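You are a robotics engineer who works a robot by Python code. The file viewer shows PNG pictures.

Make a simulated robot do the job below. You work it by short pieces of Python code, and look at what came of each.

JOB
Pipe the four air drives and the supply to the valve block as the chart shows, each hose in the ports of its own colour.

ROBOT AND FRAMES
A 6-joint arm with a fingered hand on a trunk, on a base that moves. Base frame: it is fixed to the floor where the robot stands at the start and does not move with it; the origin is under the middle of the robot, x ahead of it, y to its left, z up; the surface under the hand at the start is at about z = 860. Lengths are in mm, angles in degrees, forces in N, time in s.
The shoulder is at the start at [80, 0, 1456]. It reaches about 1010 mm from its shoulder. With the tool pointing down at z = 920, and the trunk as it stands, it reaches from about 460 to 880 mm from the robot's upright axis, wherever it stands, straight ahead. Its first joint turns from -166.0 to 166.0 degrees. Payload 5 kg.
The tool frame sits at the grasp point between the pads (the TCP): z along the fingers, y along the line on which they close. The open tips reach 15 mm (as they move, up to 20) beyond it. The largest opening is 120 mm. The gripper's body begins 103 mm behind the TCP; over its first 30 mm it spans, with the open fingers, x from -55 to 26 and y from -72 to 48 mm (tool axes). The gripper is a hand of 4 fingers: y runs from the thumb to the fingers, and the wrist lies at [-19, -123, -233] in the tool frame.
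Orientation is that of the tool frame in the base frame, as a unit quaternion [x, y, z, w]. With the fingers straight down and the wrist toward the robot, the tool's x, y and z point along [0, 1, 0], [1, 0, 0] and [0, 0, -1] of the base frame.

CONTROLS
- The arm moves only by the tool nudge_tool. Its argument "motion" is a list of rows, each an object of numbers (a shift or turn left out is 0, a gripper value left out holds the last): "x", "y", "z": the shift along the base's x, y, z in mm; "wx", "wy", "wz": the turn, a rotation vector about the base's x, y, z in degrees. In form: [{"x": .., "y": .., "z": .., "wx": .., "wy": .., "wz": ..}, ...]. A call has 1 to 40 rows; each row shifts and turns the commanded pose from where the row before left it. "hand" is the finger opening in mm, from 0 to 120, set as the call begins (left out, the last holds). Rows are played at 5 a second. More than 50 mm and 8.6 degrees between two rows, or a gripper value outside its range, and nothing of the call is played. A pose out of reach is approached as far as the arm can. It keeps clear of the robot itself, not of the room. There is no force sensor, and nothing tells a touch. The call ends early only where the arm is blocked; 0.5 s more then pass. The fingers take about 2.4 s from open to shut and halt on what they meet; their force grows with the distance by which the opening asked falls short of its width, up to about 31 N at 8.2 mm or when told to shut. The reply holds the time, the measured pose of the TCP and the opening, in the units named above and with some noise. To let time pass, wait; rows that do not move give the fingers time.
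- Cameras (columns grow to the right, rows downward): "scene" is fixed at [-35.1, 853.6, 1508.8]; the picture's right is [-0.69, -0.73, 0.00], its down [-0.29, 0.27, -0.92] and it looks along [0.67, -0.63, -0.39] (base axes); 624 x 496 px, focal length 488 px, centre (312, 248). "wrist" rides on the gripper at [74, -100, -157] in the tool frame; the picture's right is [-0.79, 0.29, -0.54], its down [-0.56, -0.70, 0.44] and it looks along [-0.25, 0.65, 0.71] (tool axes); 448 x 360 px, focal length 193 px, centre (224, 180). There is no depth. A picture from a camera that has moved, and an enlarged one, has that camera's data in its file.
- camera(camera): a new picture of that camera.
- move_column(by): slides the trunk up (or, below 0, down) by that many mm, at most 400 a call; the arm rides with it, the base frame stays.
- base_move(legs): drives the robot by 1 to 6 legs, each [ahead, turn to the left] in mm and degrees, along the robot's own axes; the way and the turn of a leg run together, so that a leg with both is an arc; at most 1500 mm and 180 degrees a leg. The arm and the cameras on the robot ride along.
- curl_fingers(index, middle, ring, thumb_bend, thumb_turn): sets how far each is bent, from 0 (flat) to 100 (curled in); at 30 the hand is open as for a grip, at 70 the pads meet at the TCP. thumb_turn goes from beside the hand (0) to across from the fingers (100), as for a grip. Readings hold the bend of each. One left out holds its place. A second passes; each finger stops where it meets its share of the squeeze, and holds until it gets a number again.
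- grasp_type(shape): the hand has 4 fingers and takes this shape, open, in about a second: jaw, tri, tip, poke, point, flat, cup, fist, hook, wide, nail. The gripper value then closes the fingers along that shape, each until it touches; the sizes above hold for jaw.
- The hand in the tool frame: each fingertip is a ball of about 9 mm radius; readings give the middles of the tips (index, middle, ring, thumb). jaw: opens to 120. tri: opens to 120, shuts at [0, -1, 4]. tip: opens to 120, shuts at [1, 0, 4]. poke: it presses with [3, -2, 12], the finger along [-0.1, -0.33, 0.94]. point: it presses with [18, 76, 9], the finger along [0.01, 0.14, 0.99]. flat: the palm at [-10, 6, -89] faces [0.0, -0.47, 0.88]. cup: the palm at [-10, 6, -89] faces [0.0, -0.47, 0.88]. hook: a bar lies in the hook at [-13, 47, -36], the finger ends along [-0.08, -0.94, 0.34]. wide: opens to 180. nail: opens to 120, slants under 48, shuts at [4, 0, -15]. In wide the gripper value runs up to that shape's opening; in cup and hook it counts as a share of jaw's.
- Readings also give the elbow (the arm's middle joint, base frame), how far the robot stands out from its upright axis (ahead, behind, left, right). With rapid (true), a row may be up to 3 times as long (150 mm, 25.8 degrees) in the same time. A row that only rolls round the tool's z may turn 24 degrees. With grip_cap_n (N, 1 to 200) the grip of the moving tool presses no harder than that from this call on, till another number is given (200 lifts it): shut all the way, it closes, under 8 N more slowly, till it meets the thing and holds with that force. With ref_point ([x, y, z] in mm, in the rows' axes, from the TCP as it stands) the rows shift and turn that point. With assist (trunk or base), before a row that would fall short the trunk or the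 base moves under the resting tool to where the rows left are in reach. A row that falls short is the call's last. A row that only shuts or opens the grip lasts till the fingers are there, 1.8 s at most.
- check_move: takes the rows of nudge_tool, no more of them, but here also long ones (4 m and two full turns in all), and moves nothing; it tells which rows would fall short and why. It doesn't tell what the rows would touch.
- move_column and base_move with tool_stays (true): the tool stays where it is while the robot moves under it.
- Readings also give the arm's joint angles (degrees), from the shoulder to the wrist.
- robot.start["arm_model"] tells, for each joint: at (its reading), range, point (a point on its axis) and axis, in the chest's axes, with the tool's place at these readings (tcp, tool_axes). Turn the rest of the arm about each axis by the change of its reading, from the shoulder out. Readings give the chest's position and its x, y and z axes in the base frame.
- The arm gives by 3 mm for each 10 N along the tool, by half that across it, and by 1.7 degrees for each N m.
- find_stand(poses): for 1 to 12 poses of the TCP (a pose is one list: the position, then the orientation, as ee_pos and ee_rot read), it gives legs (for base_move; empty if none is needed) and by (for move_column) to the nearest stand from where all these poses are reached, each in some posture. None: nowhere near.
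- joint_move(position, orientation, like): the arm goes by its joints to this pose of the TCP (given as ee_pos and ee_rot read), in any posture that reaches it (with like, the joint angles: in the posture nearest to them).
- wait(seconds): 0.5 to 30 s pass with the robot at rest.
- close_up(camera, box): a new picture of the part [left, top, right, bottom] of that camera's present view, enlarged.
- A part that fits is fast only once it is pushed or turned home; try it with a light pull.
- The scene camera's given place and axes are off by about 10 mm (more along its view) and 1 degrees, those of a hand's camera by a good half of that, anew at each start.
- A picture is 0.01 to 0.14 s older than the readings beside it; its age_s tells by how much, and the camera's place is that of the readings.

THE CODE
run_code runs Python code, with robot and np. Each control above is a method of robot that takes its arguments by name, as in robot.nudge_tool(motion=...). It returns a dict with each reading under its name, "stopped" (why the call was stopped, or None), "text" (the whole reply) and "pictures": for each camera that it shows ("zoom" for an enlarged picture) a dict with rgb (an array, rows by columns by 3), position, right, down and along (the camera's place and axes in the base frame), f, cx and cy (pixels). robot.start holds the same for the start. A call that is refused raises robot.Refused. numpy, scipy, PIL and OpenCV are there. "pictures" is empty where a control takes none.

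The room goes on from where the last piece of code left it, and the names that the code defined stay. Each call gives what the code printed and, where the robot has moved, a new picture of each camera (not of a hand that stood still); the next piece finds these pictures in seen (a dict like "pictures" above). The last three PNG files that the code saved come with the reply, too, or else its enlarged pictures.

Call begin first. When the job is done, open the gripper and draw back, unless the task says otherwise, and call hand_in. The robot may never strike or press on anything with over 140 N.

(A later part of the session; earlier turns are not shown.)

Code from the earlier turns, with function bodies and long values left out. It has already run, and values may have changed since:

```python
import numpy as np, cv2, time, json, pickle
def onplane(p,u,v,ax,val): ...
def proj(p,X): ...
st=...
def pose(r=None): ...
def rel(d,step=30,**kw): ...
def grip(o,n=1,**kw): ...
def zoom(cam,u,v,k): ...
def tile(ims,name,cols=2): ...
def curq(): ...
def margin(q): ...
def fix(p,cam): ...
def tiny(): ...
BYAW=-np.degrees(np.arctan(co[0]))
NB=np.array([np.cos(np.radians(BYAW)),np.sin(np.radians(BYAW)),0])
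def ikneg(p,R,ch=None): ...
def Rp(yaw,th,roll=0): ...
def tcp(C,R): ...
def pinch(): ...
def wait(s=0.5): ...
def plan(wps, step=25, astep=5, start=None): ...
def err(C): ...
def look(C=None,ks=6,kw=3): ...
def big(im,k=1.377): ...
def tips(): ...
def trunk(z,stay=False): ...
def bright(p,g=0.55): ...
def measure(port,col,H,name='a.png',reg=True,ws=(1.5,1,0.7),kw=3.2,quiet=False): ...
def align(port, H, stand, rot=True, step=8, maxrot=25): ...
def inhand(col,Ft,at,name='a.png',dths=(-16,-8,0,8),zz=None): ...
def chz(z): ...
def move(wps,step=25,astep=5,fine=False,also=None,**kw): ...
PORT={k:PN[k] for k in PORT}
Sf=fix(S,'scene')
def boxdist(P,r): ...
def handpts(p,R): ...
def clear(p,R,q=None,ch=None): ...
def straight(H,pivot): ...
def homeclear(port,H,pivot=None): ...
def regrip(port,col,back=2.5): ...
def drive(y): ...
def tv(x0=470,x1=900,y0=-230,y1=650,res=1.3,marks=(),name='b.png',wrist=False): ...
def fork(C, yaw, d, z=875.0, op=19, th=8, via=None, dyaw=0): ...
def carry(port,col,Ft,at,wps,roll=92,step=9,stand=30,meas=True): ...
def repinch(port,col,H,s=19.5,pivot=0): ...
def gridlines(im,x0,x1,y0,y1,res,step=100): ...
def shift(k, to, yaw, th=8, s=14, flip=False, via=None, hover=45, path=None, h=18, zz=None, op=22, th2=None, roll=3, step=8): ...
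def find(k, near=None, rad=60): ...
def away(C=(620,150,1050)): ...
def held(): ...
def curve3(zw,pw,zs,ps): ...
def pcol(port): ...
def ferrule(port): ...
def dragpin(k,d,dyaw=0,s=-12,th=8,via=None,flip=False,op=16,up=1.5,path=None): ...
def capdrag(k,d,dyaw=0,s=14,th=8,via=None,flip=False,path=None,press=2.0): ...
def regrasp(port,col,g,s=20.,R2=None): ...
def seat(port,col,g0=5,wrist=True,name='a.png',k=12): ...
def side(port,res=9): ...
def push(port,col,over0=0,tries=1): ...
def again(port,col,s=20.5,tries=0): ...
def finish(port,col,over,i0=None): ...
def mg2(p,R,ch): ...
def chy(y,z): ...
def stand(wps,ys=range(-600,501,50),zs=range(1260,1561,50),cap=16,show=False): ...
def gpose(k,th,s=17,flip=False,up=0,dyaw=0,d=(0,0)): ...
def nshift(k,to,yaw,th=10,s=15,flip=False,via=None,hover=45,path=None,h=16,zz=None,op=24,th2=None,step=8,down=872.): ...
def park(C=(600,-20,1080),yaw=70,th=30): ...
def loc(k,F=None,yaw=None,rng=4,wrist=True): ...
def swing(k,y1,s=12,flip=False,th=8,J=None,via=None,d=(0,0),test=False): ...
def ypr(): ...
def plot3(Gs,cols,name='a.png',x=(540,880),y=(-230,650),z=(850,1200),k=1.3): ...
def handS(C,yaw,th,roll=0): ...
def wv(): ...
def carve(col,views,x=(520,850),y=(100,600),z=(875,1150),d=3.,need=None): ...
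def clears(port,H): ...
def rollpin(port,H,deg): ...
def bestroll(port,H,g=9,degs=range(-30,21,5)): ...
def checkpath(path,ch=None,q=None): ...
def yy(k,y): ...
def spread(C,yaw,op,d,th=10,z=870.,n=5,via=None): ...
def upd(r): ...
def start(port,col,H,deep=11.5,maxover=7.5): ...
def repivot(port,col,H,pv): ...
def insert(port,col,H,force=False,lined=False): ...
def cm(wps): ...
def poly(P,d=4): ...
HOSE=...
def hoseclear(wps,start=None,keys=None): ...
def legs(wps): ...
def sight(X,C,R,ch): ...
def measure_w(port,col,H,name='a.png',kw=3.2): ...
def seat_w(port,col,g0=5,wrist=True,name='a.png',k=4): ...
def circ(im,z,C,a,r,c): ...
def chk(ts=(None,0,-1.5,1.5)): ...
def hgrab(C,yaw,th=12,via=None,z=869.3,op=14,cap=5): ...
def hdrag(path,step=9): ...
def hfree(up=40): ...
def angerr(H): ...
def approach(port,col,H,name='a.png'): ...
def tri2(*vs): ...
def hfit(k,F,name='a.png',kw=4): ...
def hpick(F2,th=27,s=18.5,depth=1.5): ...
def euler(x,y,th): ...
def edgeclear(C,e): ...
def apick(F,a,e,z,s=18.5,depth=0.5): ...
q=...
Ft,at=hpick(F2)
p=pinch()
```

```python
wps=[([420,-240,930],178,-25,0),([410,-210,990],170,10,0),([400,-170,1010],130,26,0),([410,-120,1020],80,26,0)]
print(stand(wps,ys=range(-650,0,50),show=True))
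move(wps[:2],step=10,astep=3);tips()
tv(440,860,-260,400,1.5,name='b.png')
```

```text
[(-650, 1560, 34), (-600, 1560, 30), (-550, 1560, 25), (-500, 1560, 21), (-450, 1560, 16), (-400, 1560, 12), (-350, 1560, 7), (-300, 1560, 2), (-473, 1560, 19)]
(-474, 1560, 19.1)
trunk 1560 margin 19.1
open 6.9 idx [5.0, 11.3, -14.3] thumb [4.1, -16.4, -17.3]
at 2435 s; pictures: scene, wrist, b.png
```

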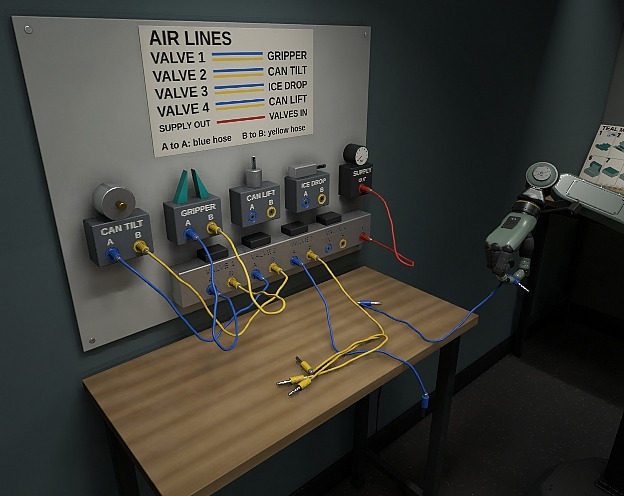

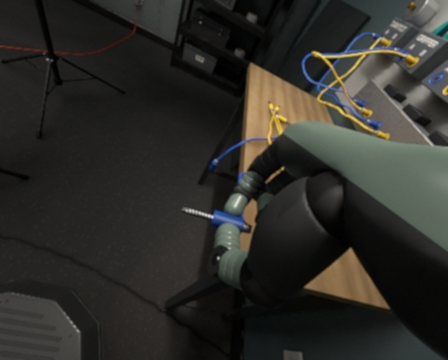

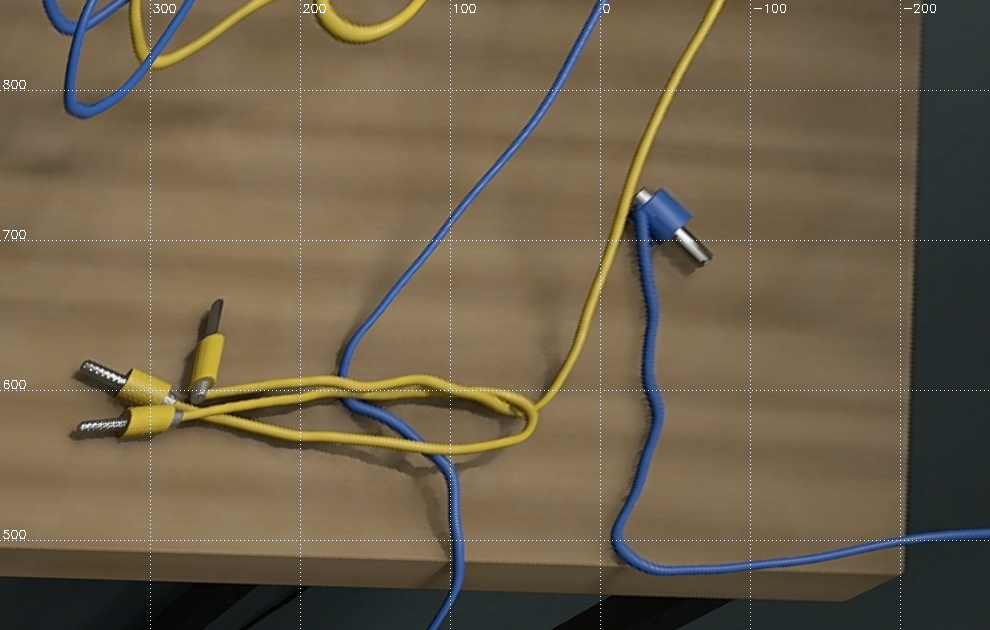

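```python
wps=[([400,-170,1060],130,26,0),([390,-90,1170],95,28,0),([390,-50,1270],80,35,0)]
print(stand(wps+[([390,-40,1340],75,40,0)],ys=range(-650,0,50),show=True))
print(checkpath(plan(wps)))
move(wps[:2],step=10,astep=3);tips()
tv(440,860,-260,400,1.5,name='b.png')
```

```text
[(-650, 1560, 13), (-600, 1560, 10), (-550, 1560, 7), (-500, 1560, 4), (-473, 1560, 1)]
(-650, 1560, 13.1)
{'m': 4.3, 'j': 7.7, 'cz': 141, 'cx': 336, 'q': array([  35.1,    7. ,  142.7,  -21.7, -102.8,   63. ])}
open 5.2 idx [5.0, 11.3, -14.3] thumb [4.1, -16.4, -17.3]
at 2443 s; pictures: scene, wrist, b.png
```

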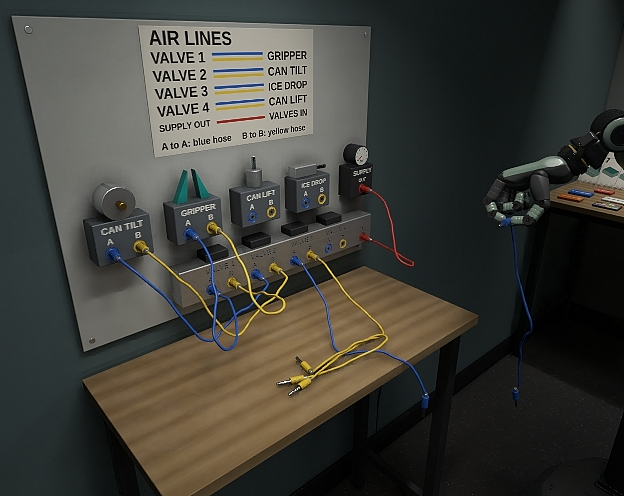

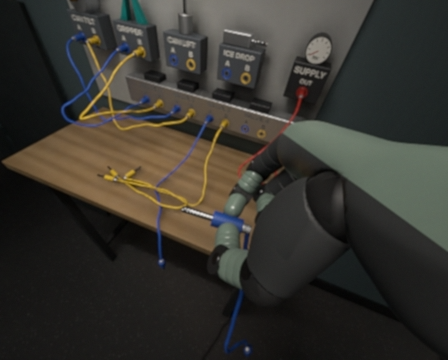

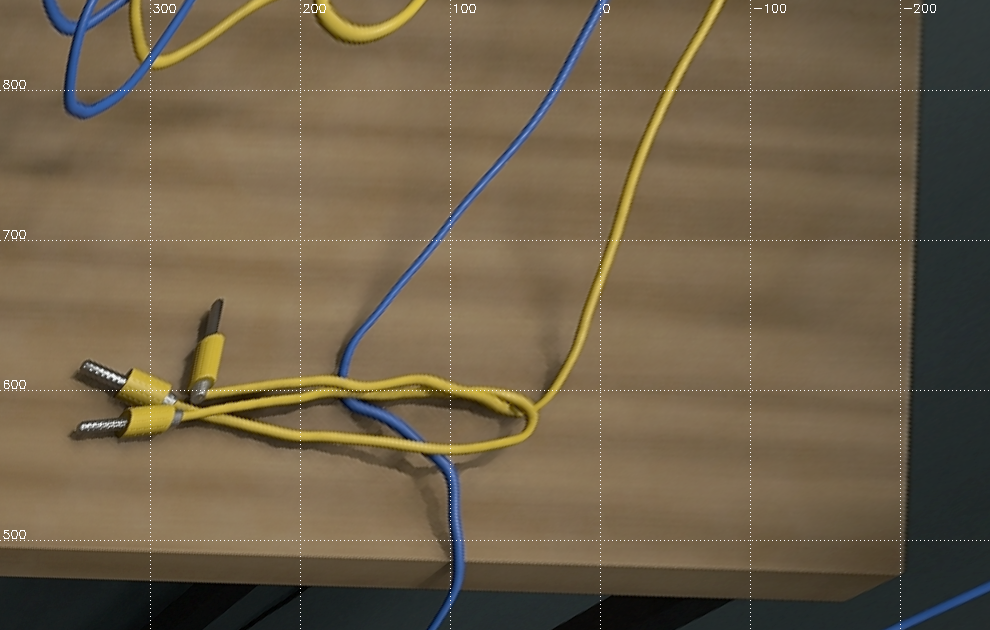

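```python
move([([420,-60,1080],70,28,0)],step=10,astep=3);tips()
Ft,at=inhand('B',Ft,at,dths=(-8,0,8))
vs=[fix(zoom('scene',*proj(Sf,[720,-130,1050]),3),'scene'),wv()]
tile([bright(vs[0],0.8),big(bright(vs[1],0.8))],'b.png')
```

```text
open 5.2 idx [5.0, 11.3, -14.3] thumb [4.1, -16.4, -17.3]
F [ 426.3  -45.8 1076.3] dir [70.2  4.5] th/side [23.7 -3.1] grip s -17.9 off [-2.1  1.8  4.9] [49, 85] [51, 88]
at 2451 s; pictures: scene, wrist, a.png, b.png
```

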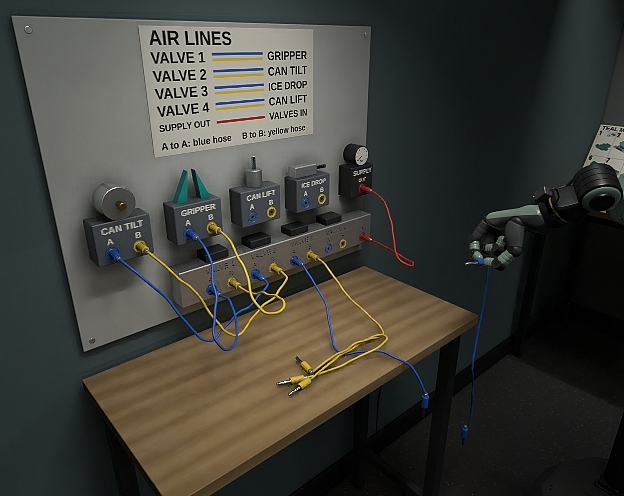

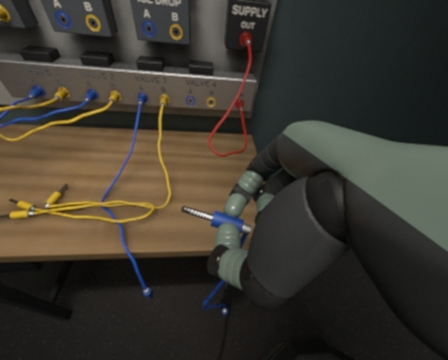

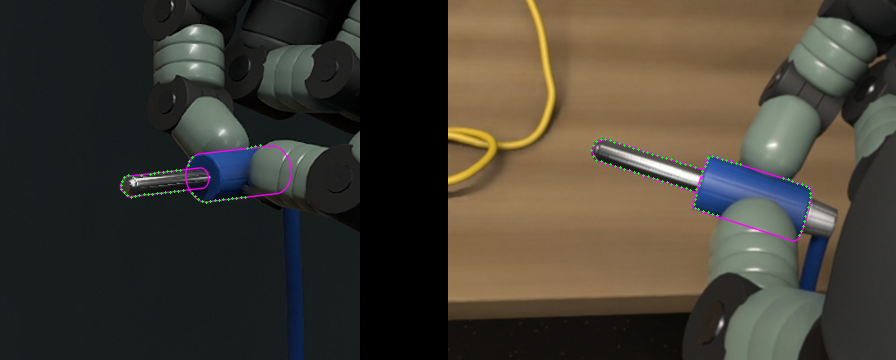

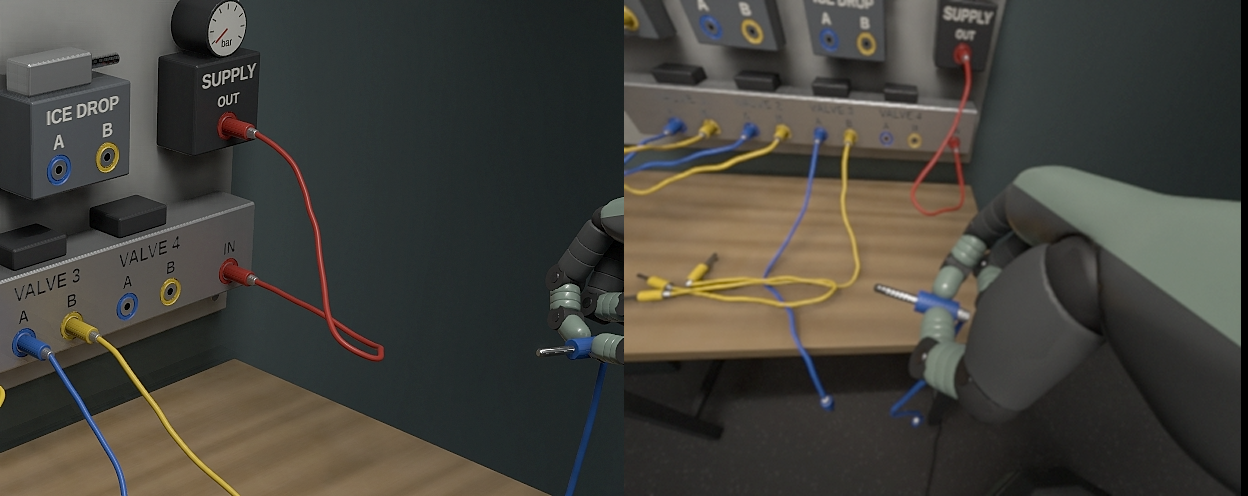

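```python
zw=fix(zoom('wrist',*proj(vs[1],[700,-120,1050]),2.5),'wrist')
G=carve('R',[vs[0],zw],x=(540,830),y=(-260,0),z=(930,1160),d=2.5,need=2)
print(len(G))
for x0 in range(600,830,20):
    g=G[(G[:,0]>=x0)&(G[:,0]<x0+20)]
    if len(g): print(x0,np.round(g.min(0)[1:]),np.round(g.max(0)[1:]))
HOSE['R']=G[::3]
P=PORT['V4A']
for roll in (40,50,60,70,80):
    C=P-NB*18
    R=Rp(BYAW,24,roll);P_,r=handpts(tcp(C,R),R)
    print(roll,hoseclear([(C,BYAW,24,roll)],(C-NB*60,np.array([BYAW,24,roll])),['R']),np.round(boxdist(P_,r)[-4:].min()),np.round(boxdist(P_,r)[:-4].min()))
plot3([G,handS(P-NB*18,BYAW,24,58)],[(255,60,60),(60,255,60)],x=(520,880),y=(-350,200),z=(850,1250))
print(stand([(P-NB*18,BYAW,24,58),(P-NB*80,BYAW,24,58),([600,0,1050],20,24,40)],show=True))
```

```text
6481
600 [-102.  988.] [ -55. 1028.]
620 [-128.  978.] [ -55. 1028.]
640 [-140.  965.] [ -58. 1038.]
660 [-145.  958.] [ -68. 1052.]
680 [-152.  955.] [ -75. 1072.]
700 [-152.  958.] [ -82. 1092.]
720 [-152.  978.] [ -92. 1118.]
740 [-152.  980.] [-100. 1142.]
760 [-155.  980.] [-108. 1145.]
780 [-155.  982.] [-112. 1150.]
800 [-160.  978.] [-118. 1148.]
820 [-162.  978.] [-125. 1145.]
40 {'R': -3} 3.0 8.0
50 {'R': -6} 5.0 8.0
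60 {'R': -6} -12.0 8.0
70 {'R': -28} -12.0 8.0
80 {'R': -44} -12.0 8.0
[(-450, 1410, 2), (-400, 1460, 6), (-350, 1510, 7), (-300, 1510, 11), (-250, 1510, 10), (-200, 1510, 9), (-150, 1560, 9), (-100, 1560, 8), (-50, 1510, 7), (0, 1510, 7), (50, 1510, 5), (100, 1460, 0)]
(-300, 1510, 11.1)
at 2453 s; pictures: a.png
```

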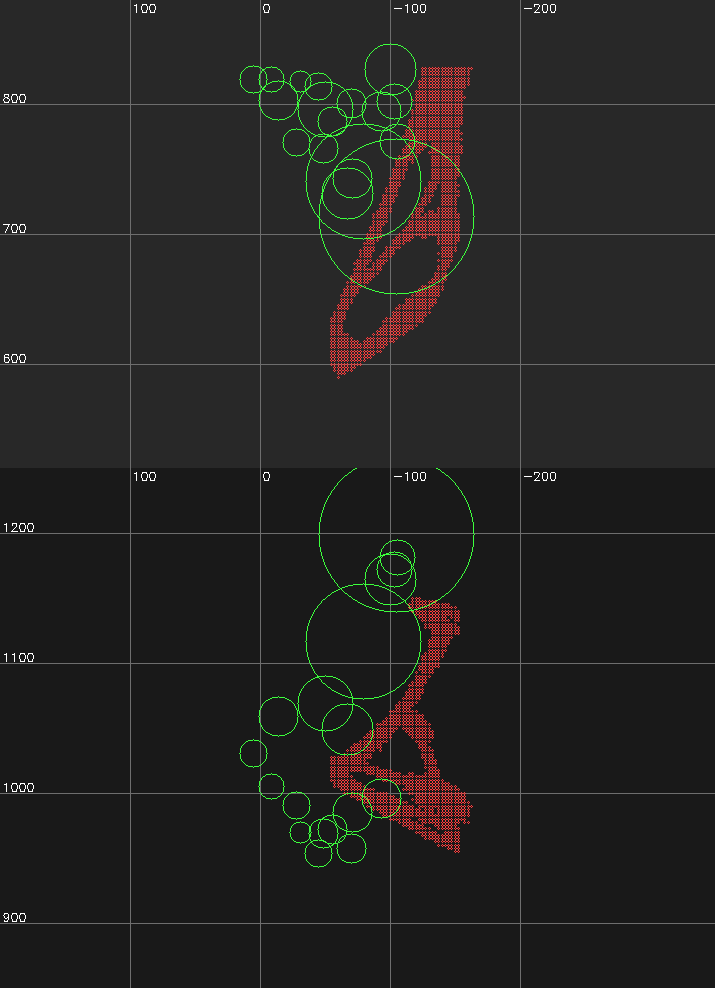

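```python
tiny()
for th in (24,28,32):
    o=[]
    for roll in range(36,64,3):
        C=P-NB*18;R=Rp(BYAW,th,roll);P_,r=handpts(tcp(C,R),R);o.append((roll,int(boxdist(P_,r)[-4:].min())))
    print(th,o)
for roll in (45,52):
    print(stand([(P-NB*18,BYAW,24,roll),(P-NB*80,BYAW,24,roll),(P-NB*18,BYAW,32,roll)],zs=range(1260,1561,25),show=True))
print(stand([([420,-60,1080],70,28,0),([520,0,1080],40,24,20)],show=True))
print(stand([([600,20,1060],20,24,35)],show=True))
```

```text
24 [(36, -8), (39, 0), (42, 6), (45, 13), (48, 10), (51, 1), (54, -6), (57, -12), (60, -12), (63, -12)]
28 [(36, 0), (39, 6), (42, 14), (45, 20), (48, 15), (51, 7), (54, 1), (57, 0), (60, 0), (63, 0)]
32 [(36, 11), (39, 15), (42, 21), (45, 28), (48, 22), (51, 16), (54, 12), (57, 10), (60, 10), (63, 10)]
[(-450, 1285, 12), (-400, 1360, 17), (-350, 1410, 21), (-300, 1460, 23), (-250, 1485, 24), (-200, 1485, 26), (-150, 1510, 26), (-100, 1510, 26), (-50, 1510, 25), (0, 1485, 25), (50, 1485, 23), (100, 1435, 17), (150, 1360, 10), (200, 1360, 15), (250, 1285, 10), (-473, 1260, 6)]
(-400, 1360, 17.5)
[(-500, 1260, 5), (-450, 1310, 17), (-400, 1385, 21), (-350, 1410, 23), (-300, 1460, 25), (-250, 1460, 25), (-200, 1485, 28), (-150, 1485, 26), (-100, 1485, 26), (-50, 1485, 25), (0, 1485, 24), (50, 1460, 20), (100, 1410, 13), (150, 1360, 12), (200, 1335, 11), (-473, 1260, 13)]
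(-450, 1310, 17.2)
[(-600, 1560, 23), (-550, 1560, 19), (-500, 1560, 17), (-450, 1560, 16), (-400, 1560, 15), (-350, 1560, 15), (-300, 1560, 13), (-250, 1560, 11), (-200, 1560, 10), (-150, 1560, 11), (-100, 1560, 5), (450, 1410, 0), (-473, 1560, 16)]
(-473, 1560, 16.7)
[(-600, 1510, 23), (-550, 1560, 29), (-500, 1560, 25), (-450, 1560, 22), (-400, 1560, 19), (-350, 1560, 18), (-300, 1560, 17), (-250, 1560, 16), (-200, 1560, 16), (-150, 1560, 15), (-100, 1560, 15), (-50, 1560, 15), (0, 1560, 15), (50, 1560, 15), (100, 1560, 12), (150, 1510, 4), (400, 1410, 8), (450, 1510, 22), (500, 1360, 16), (-473, 1560, 23)]
(-473, 1560, 23.5)
at 2453 s; pictures: t.png
```

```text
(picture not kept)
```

```python
tiny()
move([([490,-60,1090],50,24,15)],step=10,astep=3);tips()
drive(-250)
wps=[([560,-20,1090],30,24,30),([640,10,1070],15,24,40),([720,5,1030],3,24,48),(P-NB*78,BYAW,24,50)]
legs(wps)
move(wps[:2],step=9,astep=3);tips();print(curq())
```

```text
open 5.2 idx [5.0, 11.3, -14.3] thumb [4.1, -16.4, -17.3]
base [66.3, -257.4, 1558.9] 87.4 None
[ 560  -20 1090] (30, 24, 30) {'Y1': 312, 'B2': 344, 'R': 38, 'Y4': 303, 'B1': 411}
[ 640   10 1070] (15, 24, 40) {'Y1': 261, 'B2': 262, 'R': 14, 'Y4': 221, 'B1': 342}
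[ 720    5 1030] (3, 24, 48) {'Y1': 254, 'B2': 213, 'R': -7, 'Y4': 164, 'B1': 316}
[759. -17. 990.] (np.float64(-1.7604767376933141), 24, 50) {'Y1': 258, 'B2': 210, 'R': -11, 'Y4': 157, 'B1': 318}
open 5.7 idx [6.3, 10.2, -13.7] thumb [4.1, -16.4, -17.3]
[ 71.1  19.7  95.1  -1.6 -98.  107.9]
at 2469 s; pictures: scene, wrist, t.png
```

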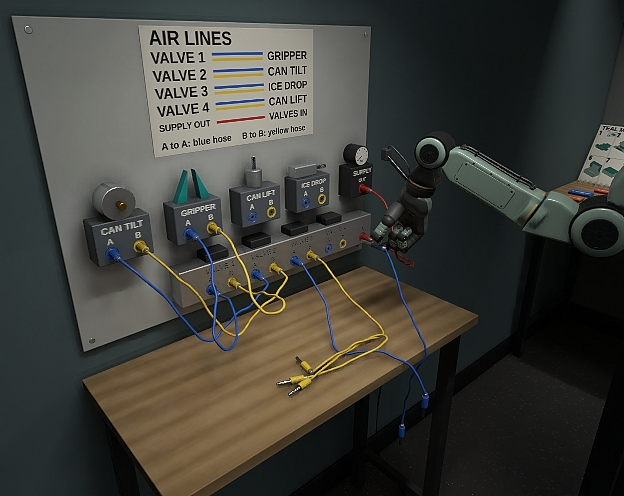

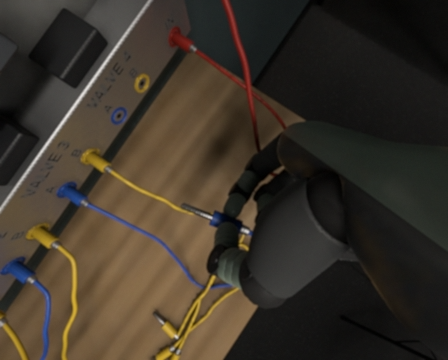

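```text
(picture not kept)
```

```python
trunk(1480,True)
wps=[([700,20,1060],8,24,45),([755,10,1025],0,24,50),(P-NB*70,BYAW,24,50)]
legs(wps)
move(wps,step=8,astep=3);tips()
H=measure('V4A','B',dict(F=Ft,a=at,d=np.zeros(3)),dths=(-8,0,8))
```

```text
[ 700   20 1060] (8, 24, 45) {'Y1': 245, 'B2': 220, 'R': 10, 'Y4': 177, 'B1': 314}
[ 755   10 1025] (0, 24, 50) {'Y1': 246, 'B2': 198, 'R': 8, 'Y4': 149, 'B1': 306}
[767. -17. 990.] (np.float64(-1.7604767376933141), 24, 50) {'Y1': 255, 'B2': 201, 'R': -8, 'Y4': 150, 'B1': 312}
open 5.4 idx [5.5, 11.1, -14.0] thumb [5.0, -16.9, -17.1]
V4A tip(n,l,z) [-22.4  -3.8  -1.6] dir [-9.2  2.2] th/side [15.6  1.5] s -16.9 off [-1.6 -0.8  5.9] d [ 0.8 -0.7  0.1] hole True True [48, 62] [52, 66]
at 2480 s; pictures: scene, wrist, a.png
```

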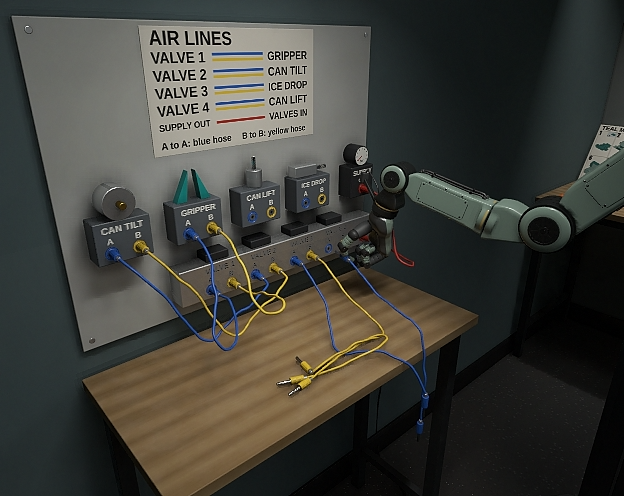

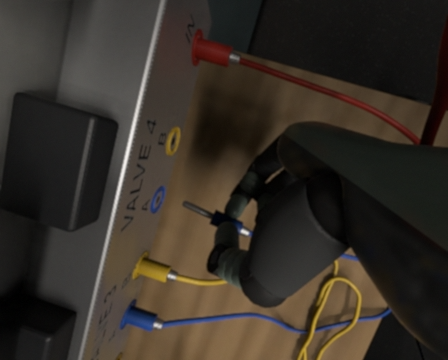

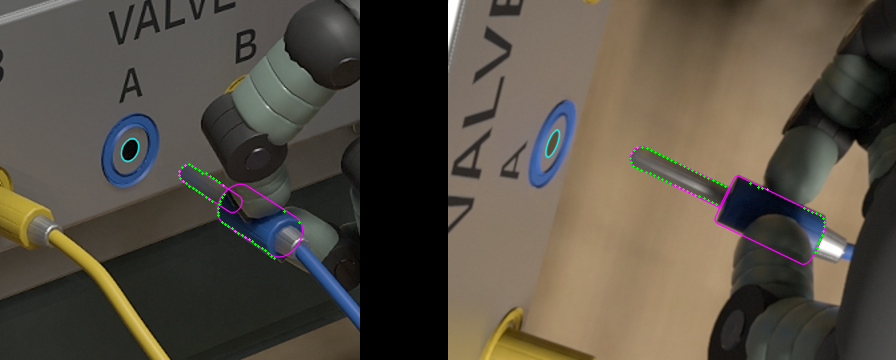

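```python
align('V4A',H,18);H=measure('V4A','B',H,dths=(-4,0,4))
print(ypr());clears('V4A',H);print(bestroll('V4A',H,11,range(-14,9,2)));print(bestroll('V4A',H,0,range(-14,9,2)))
```

```text
V4A tip(n,l,z) [-19.7   2.4   3. ] dir [2.2 3.9] th/side [15.  -3.1] s -16.6 off [-1.4  0.8  5.6] d [0.1 0.8 0.4] hole True True [56, 64] [60, 67]
[ 4.5 20.7 49.9]
[(19, 5, 26), (12, 3, 19), (0, 3, 7)] [(0, 2.9), (4, 0.9), (8, 3.3), (12, 10.5), (16, 19.9)] [ 79.5  37.8  64.4   8.  -87.  110.3]
[(-14, -11), (-12, -5), (-10, -2), (-8, 2), (-6, 7), (-4, 13), (-2, 9), (0, 3), (2, -3), (4, -10), (6, -15), (8, -18)]
[(-14, -11), (-12, -9), (-10, -6), (-8, -1), (-6, 5), (-4, 11), (-2, 9), (0, 3), (2, -4), (4, -10), (6, -16), (8, -22)]
at 2482 s; pictures: scene, wrist, a.png
```

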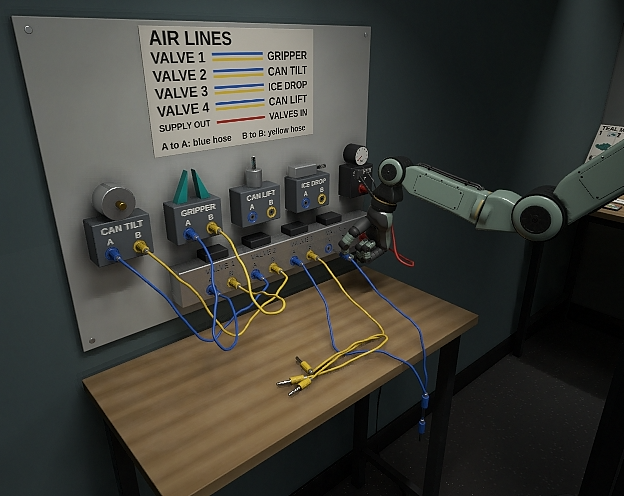

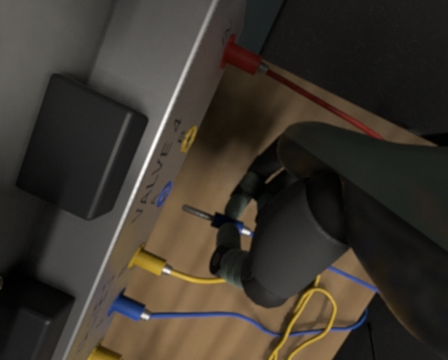

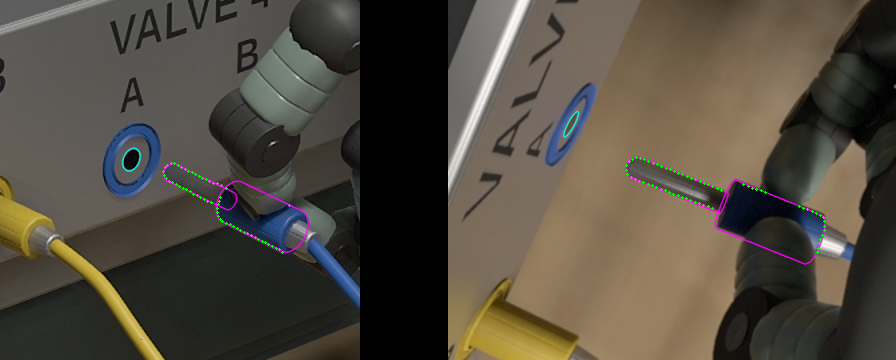

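```python
rollpin('V4A',H,-3.5)
H=measure('V4A','B',H,dths=(0,),name=None)
H=approach('V4A','B',H)
clears('V4A',H);print(bestroll('V4A',H,11,range(-6,7,2)))
P_,r=handpts(pose()[0]+NB*31,pose()[1]);so=poly([PORT['SO'],PORT['SO']-NB*40]);print('SO plug clearance',(np.linalg.norm(P_[:,None]-so[None],axis=2).min(1)-r-7).round())
```

```text
V4A tip(n,l,z) [-19.2   2.6   2.5] dir [1.8 4. ] th/side [14.3 -2.9] s -16.5 off [-1.8 -0.3  6.9] d [ 0.4 -0.5  0.2] hole True True [60, 63] [61, 66]
V4A tip(n,l,z) [-3.5  0.2 -0.7] dir [-0.9 -0.3] th/side [13.7 -2. ] s -17.1 off [-1.5 -0.7  6.2] d [-0.3 -0.6  0. ] hole True True [52, 60] [54, 65]
V4A tip(n,l,z) [-2.9  1.   0. ] dir [-0.8 -0.2] th/side [13.7 -2.1] s -16.2 off [-1.4  0.7  5.9] d [-0.4 -0.   0.2] hole True True [45, 59] [54, 63]
V4A tip(n,l,z) [-2.2 -0.5  0. ] dir [-0.5  0.1] th/side [13.7 -2.5] s -17.2 off [-1.8 -0.1  7.2] d [-0.6 -0.7 -0. ] hole True True [52, 57] [55, 64]
clear (7.5, 5.8)
[(19, 12, 25), (12, 12, 18), (0, 8, 6)] [(0, 7.5), (4, 10.4), (8, 9.4), (12, 11.5), (16, 17.7)] [ 78.7  44.6  53.4   5.  -87.3 112.2]
[(-6, -2), (-4, 3), (-2, 9), (0, 12), (2, 5), (4, -1), (6, -8)]
SO plug clearance [171. 165. 171. 164. 151. 128. 145. 150. 149. 120. 102.  84.  78.  26.  62.  67.  72.  52.]
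at 2490 s; pictures: scene, wrist, a.png
```

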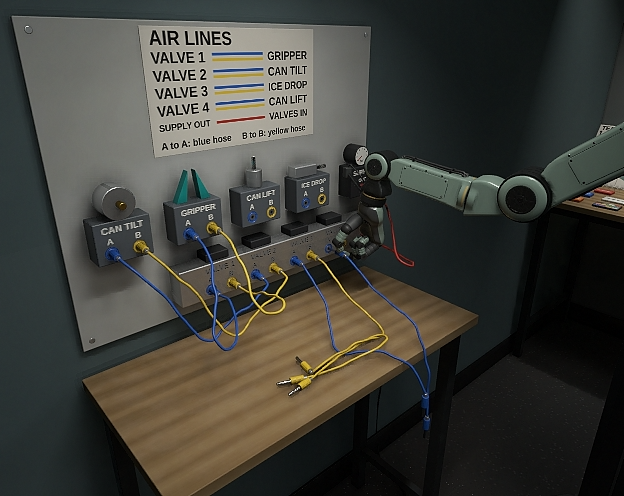

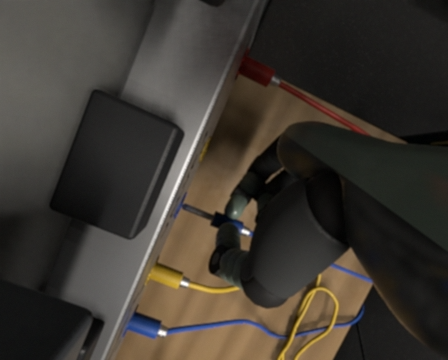

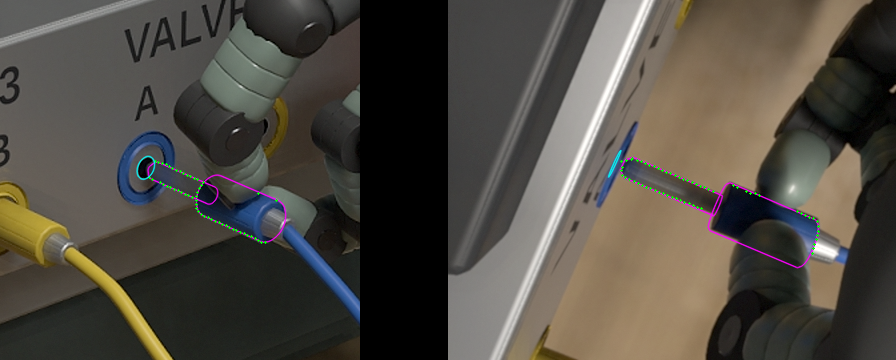

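```python
st.rop=26
start('V4A','B',H)
repivot('V4A','B',H,14)
tile(st.ims,'a.png')
```

```text
out 20.0 q3.5 pn -35.1; out 15.1 q3.5 pn -30.1; out 13.0 q3.5 pn -27.2; over 3.4 open 3.1 idx [5.0, 11.0, -14.2] thumb [2.2, -15.2, -15.9]
out 12.2 q3.5 pn -26.9; in port: gap 11.7 dir [-1.6 -0.6] [34, 41]
open 6.0 idx [5.3, 10.6, -14.7] thumb [3.2, -16.1, -16.1]
out 12.8 q3.7 pn -33.6;
at 2505 s; pictures: scene, wrist, a.png
```

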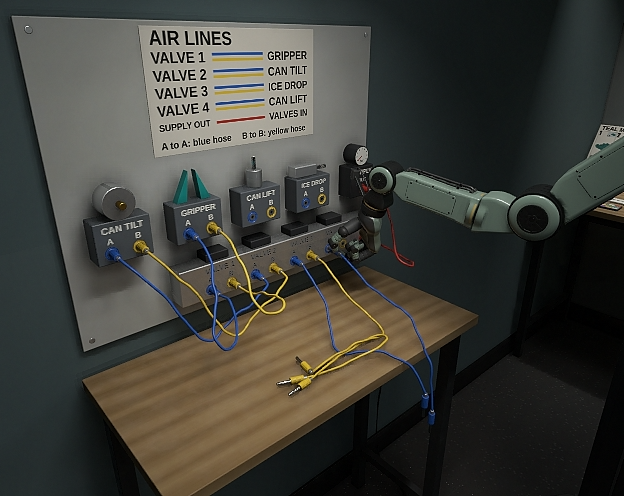

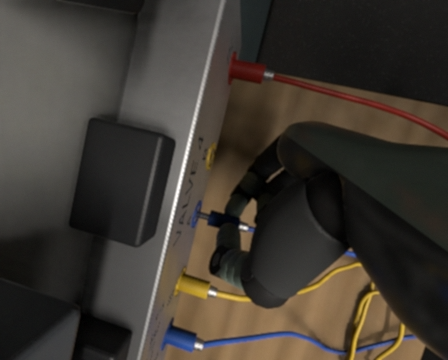

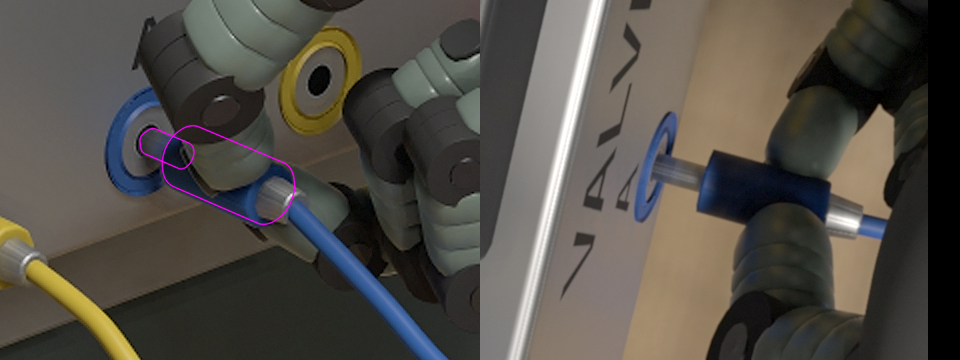

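```python
push('V4A','B')
```

```text
clearance at home: camera 19 fingers 11
out 8.6 q3.6 pn -27.1; out 1.3 q3.6 pn -19.6; out 0.5 q3.6 pn -19.9; out 0.7 q3.6 pn -18.9; over 13.8
out -0.1 q3.6 pn -21.5; out -0.1 q3.6 pn -55.6; DONE ['IN', 'SO', 'V1A', 'V1B', 'GB', 'V2A', 'TA', 'V2B', 'TB', 'GA', 'V3A', 'V3B', 'V4A']
at 2521 s; pictures: scene, wrist, a.png
```

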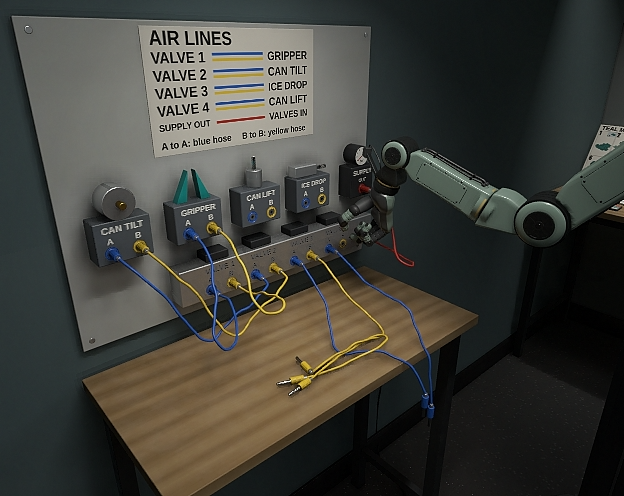

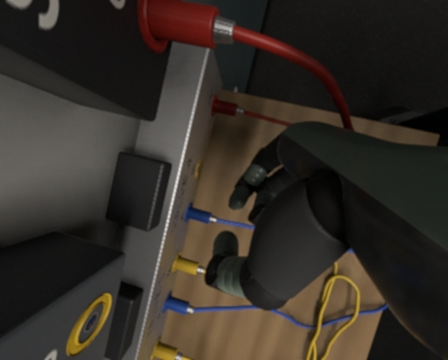

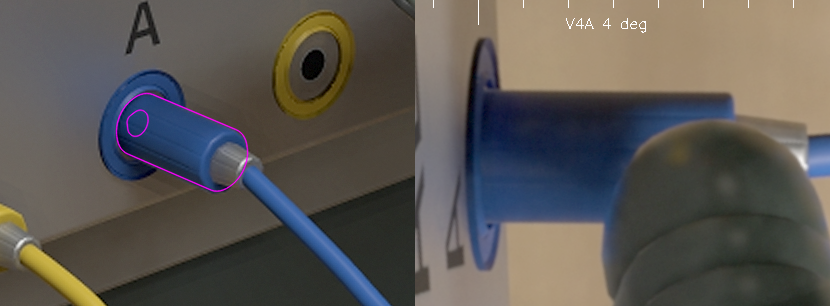

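```python
print(pinch(),ypr())
wps=[([745,20,1070],2,30,45),([650,50,1100],15,32,38),([520,40,1090],45,30,15)]
legs(wps)
move(wps,step=25,astep=6)
move([([420,20,1010],75,25,0)],step=30,astep=6)
vs=[fix(zoom('scene',*proj(Sf,[470,60,780]),5),'scene'),None];W=wv();vs[1]=fix(zoom('wrist',*proj(W,[470,50,780]),3),'wrist')
tile([bright(vs[0],0.7),big(bright(vs[1],0.7))],'a.png')
```

```text
[ 780.8  -35.5 1051.6] [-1.4 28.7 46.8]
[ 745   20 1070] (2, 30, 45) {'Y1': 250, 'B2': 210, 'R': 6, 'Y4': 168, 'B1': 309}
[ 650   50 1100] (15, 32, 38) {'Y1': 231, 'B2': 213, 'R': 40, 'Y4': 171, 'B1': 308}
[ 520   40 1090] (45, 30, 15) {'Y1': 233, 'B2': 256, 'R': 59, 'Y4': 219, 'B1': 323}
at 2527 s; pictures: scene, wrist, a.png
```

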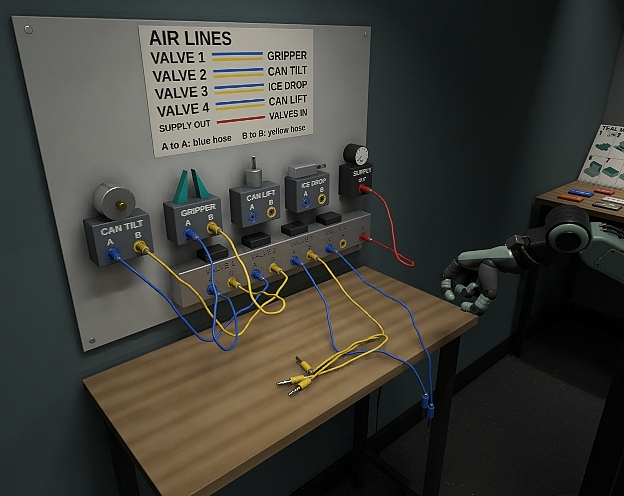

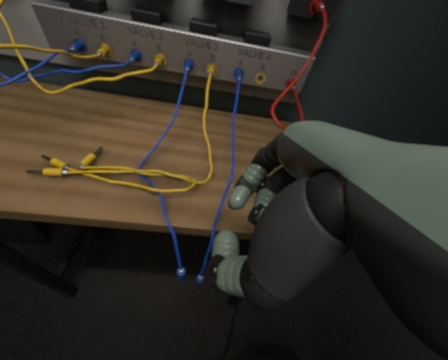

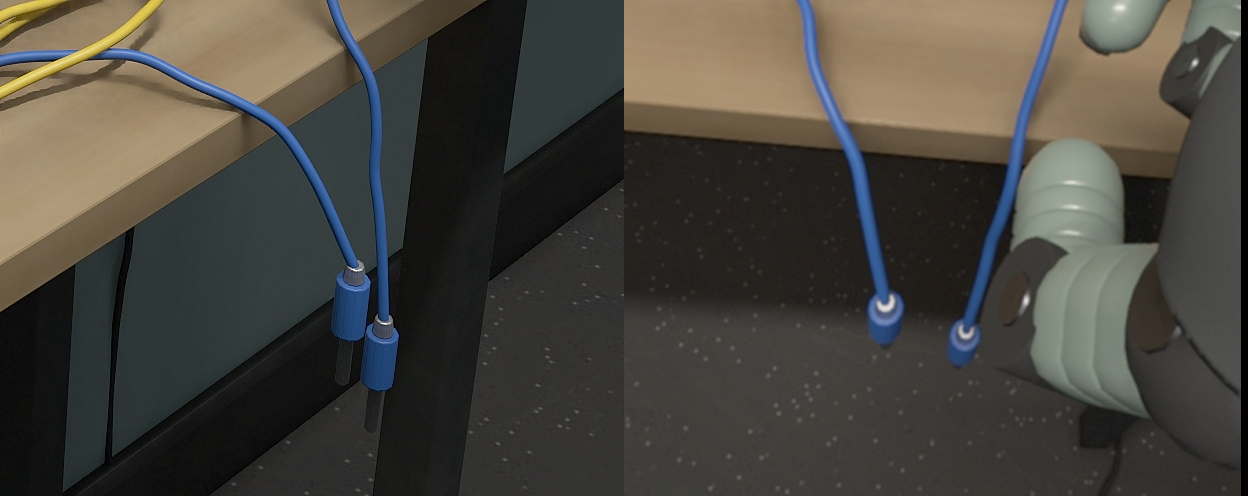

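```python
k=1.377
print('B4b',tri2((vs[0],(354,266)),(vs[1],((885-624)/k,301/k))))
print('B3a',tri2((vs[0],(384,320)),(vs[1],((967-624)/k,331/k))))
print('B3 edge',onplane(vs[0],368,75,2,863),onplane(vs[0],350,40,2,866))
print('B4 edge',onplane(vs[0],255,108,2,863))
```

```text
B4b (array([442.8,  68.1, 790.6]), [0.1, 0.1])
B3a (array([447.1,  29.4, 735.5]), [0.3, 0.3])
B3 edge [466.4  35.  863. ] [485.2  22.2 866. ]
B4 edge [485.7  91.4 863. ]
at 2527 s; pictures: none, as the robot has not moved
```

```python
tiny()
wps=[([503,52,910],80,15,0),([503,52,871],80,15,0),([503,-55,871],80,15,0)]
print(stand(wps,show=True))
grip(0,3,grip_cap_n=4)
move([([503,52,930],80,15,0)],step=25)
move([([503,52,885],80,15,0)],step=10)
rel(np.array([503,52,871])-pinch(),step=4);wait();print(pinch())
zs=look(None,5,2.5);tile([bright(zs[0],0.7),bright(zs[1],0.7)],'a.png')
```

```text
[(-600, 1360, 34), (-550, 1410, 37), (-500, 1460, 42), (-450, 1510, 46), (-400, 1510, 49), (-350, 1560, 51), (-300, 1560, 56), (-250, 1560, 52), (-200, 1560, 48), (-150, 1560, 40), (-100, 1460, 25), (-50, 1360, 12), (0, 1260, 0), (-258, 1560, 52)]
(-258, 1560, 52.7)
[502.4  53.1 870.1]
at 2537 s; pictures: scene, wrist, t.png, a.png
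```

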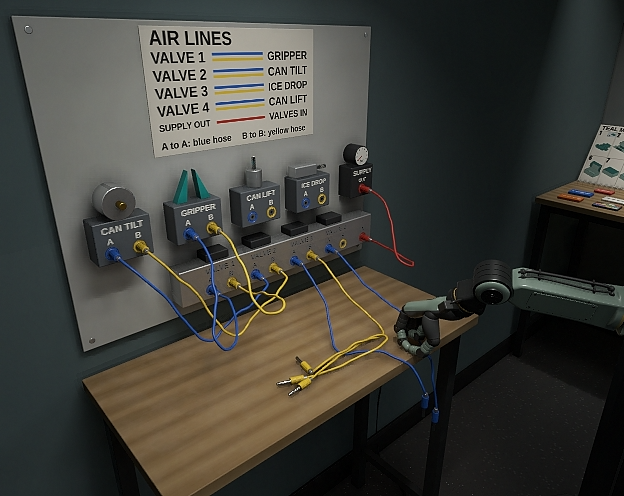

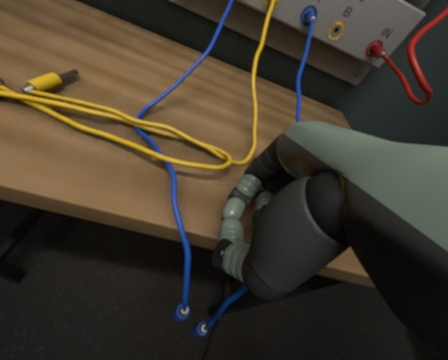

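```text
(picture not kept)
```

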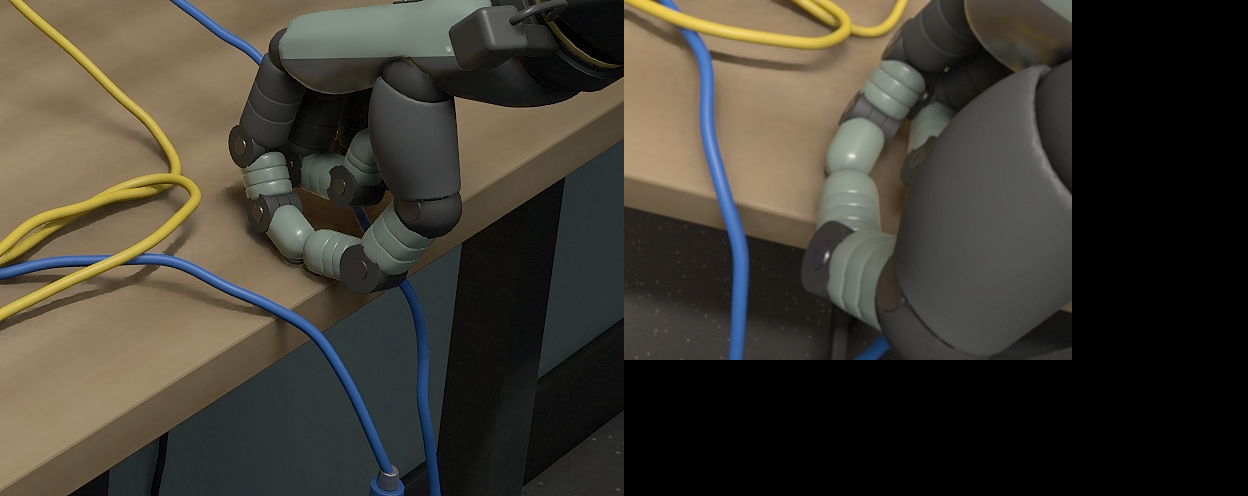

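```python
rel([0,0,-1.2]);rel([-3,-105,0],step=7);wait();print(pinch())
rel([0,12,0],step=6);rel([0,0,45],step=10);grip(24,2,grip_cap_n=31)
move([([420,-40,1010],75,25,0)],step=30,astep=6);wait(2)
vs=[fix(zoom('scene',*proj(Sf,[470,20,780]),4),'scene'),None];W=wv();vs[1]=fix(zoom('wrist',*proj(W,[460,10,780]),2.5),'wrist')
tile([bright(vs[0],0.7),big(bright(vs[1],0.7))],'a.png')
```

```text
[500.  -52.6 870.3]
at 2551 s; pictures: scene, wrist, a.png
```

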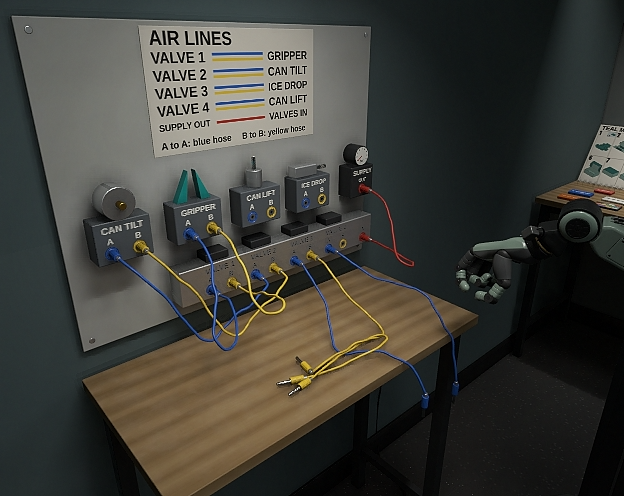

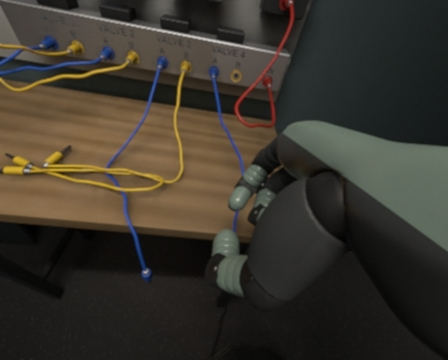

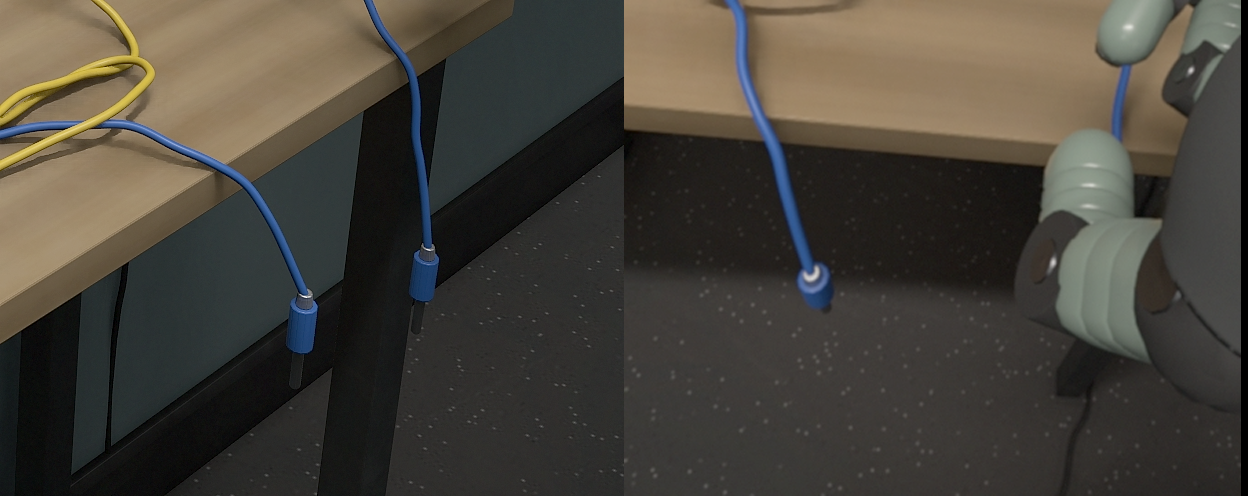

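```python
tiny()
T=onplane(vs[0],428,246,0,445);print(T)
C=T+[0,0,-18]
for by in (-400,-475,-540,-600):
  for z in (1260,1310,1360):
    print(by,z,[ (None if (q:=ikneg(tcp(c,Rp(*e)),Rp(*e),chy(by,z))) is None else (np.round(q[3:]).tolist(),round(margin(q)))) for c,e in [([370,-55,850],(178,-35,0)),(C+[-50,0,5],(178,-62,0)),(C,(178,-62,0)),(C+[-20,0,100],(178,-30,0))]])
```

```text
[445.  -68.9 748.3]
-400 1260 [([13.0, -78.0, -60.0], 6), ([-1.0, -22.0, -69.0], 29), ([17.0, -25.0, -88.0], 33), ([22.0, -83.0, -65.0], 15)]
-400 1310 [([14.0, -68.0, -62.0], 13), ([-1.0, -14.0, -69.0], 38), ([25.0, -17.0, -97.0], 43), ([23.0, -74.0, -69.0], 21)]
-400 1360 [([15.0, -59.0, -65.0], 20), ([-2.0, -6.0, -68.0], 43), ([45.0, -10.0, -117.0], 49), ([24.0, -66.0, -73.0], 28)]
-475 1260 [([4.0, -77.0, -51.0], 13), ([-26.0, -28.0, -42.0], 34), ([-10.0, -26.0, -59.0], 39), ([14.0, -79.0, -57.0], 21)]
-475 1310 [([4.0, -68.0, -51.0], 19), ([-35.0, -21.0, -32.0], 43), ([-15.0, -17.0, -54.0], 48), ([15.0, -71.0, -59.0], 27)]
-475 1360 [([4.0, -59.0, -52.0], 26), ([-53.0, -15.0, -13.0], 51), ([-28.0, -9.0, -41.0], 55), ([16.0, -62.0, -62.0], 33)]
-540 1260 [([-2.0, -77.0, -45.0], 21), ([-35.0, -33.0, -32.0], 41), ([-25.0, -28.0, -44.0], 45), ([9.0, -77.0, -51.0], 28)]
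-540 1310 [([-2.0, -68.0, -45.0], 27), ([-45.0, -26.0, -21.0], 50), ([-33.0, -21.0, -34.0], 54), ([9.0, -69.0, -52.0], 34)]
-540 1360 [([-2.0, -59.0, -45.0], 33), ([-61.0, -21.0, -4.0], 58), ([-52.0, -14.0, -15.0], 56), ([10.0, -60.0, -54.0], 40)]
-600 1260 [([-6.0, -75.0, -41.0], 29), ([-41.0, -35.0, -26.0], 48), ([-33.0, -30.0, -34.0], 53), ([4.0, -75.0, -46.0], 36)]
-600 1310 [([-6.0, -67.0, -40.0], 35), ([-51.0, -29.0, -15.0], 57), ([-44.0, -24.0, -23.0], 59), ([5.0, -66.0, -47.0], 41)]
-600 1360 [([-6.0, -58.0, -39.0], 41), ([-65.0, -25.0, 2.0], 53), ([-63.0, -18.0, -2.0], 48), ([5.0, -58.0, -48.0], 48)]
at 2551 s; pictures: t.png
```

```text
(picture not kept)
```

```python
drive(-520)
move([([380,-60,960],130,0,0),([350,-66,860],178,-35,0)],step=30,astep=7)
trunk(1280,True)
move([(C+[-65,0,10],178,-60,0)],step=20,astep=5);wait(1)
err(C+[-65,0,10])
W=wv();vs=[fix(zoom('scene',*proj(Sf,C),7),'scene'),fix(zoom('wrist',*proj(W,C),2.5),'wrist')]
tile([bright(vs[0],0.7),big(bright(vs[1],0.7))],'a.png')
```

```text
base [52.4, -511.9, 1480.4] 86.7 None
pinch [377.5 -69.2 740.2] err [-2.5 -0.3 -0.2] ypr [178.4 -60.2   0. ] chest z 1280.0 J [ 27.5 -14.2 108.4 -34.1 -31.3 -31.6]
at 2569 s; pictures: scene, wrist, a.png
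```

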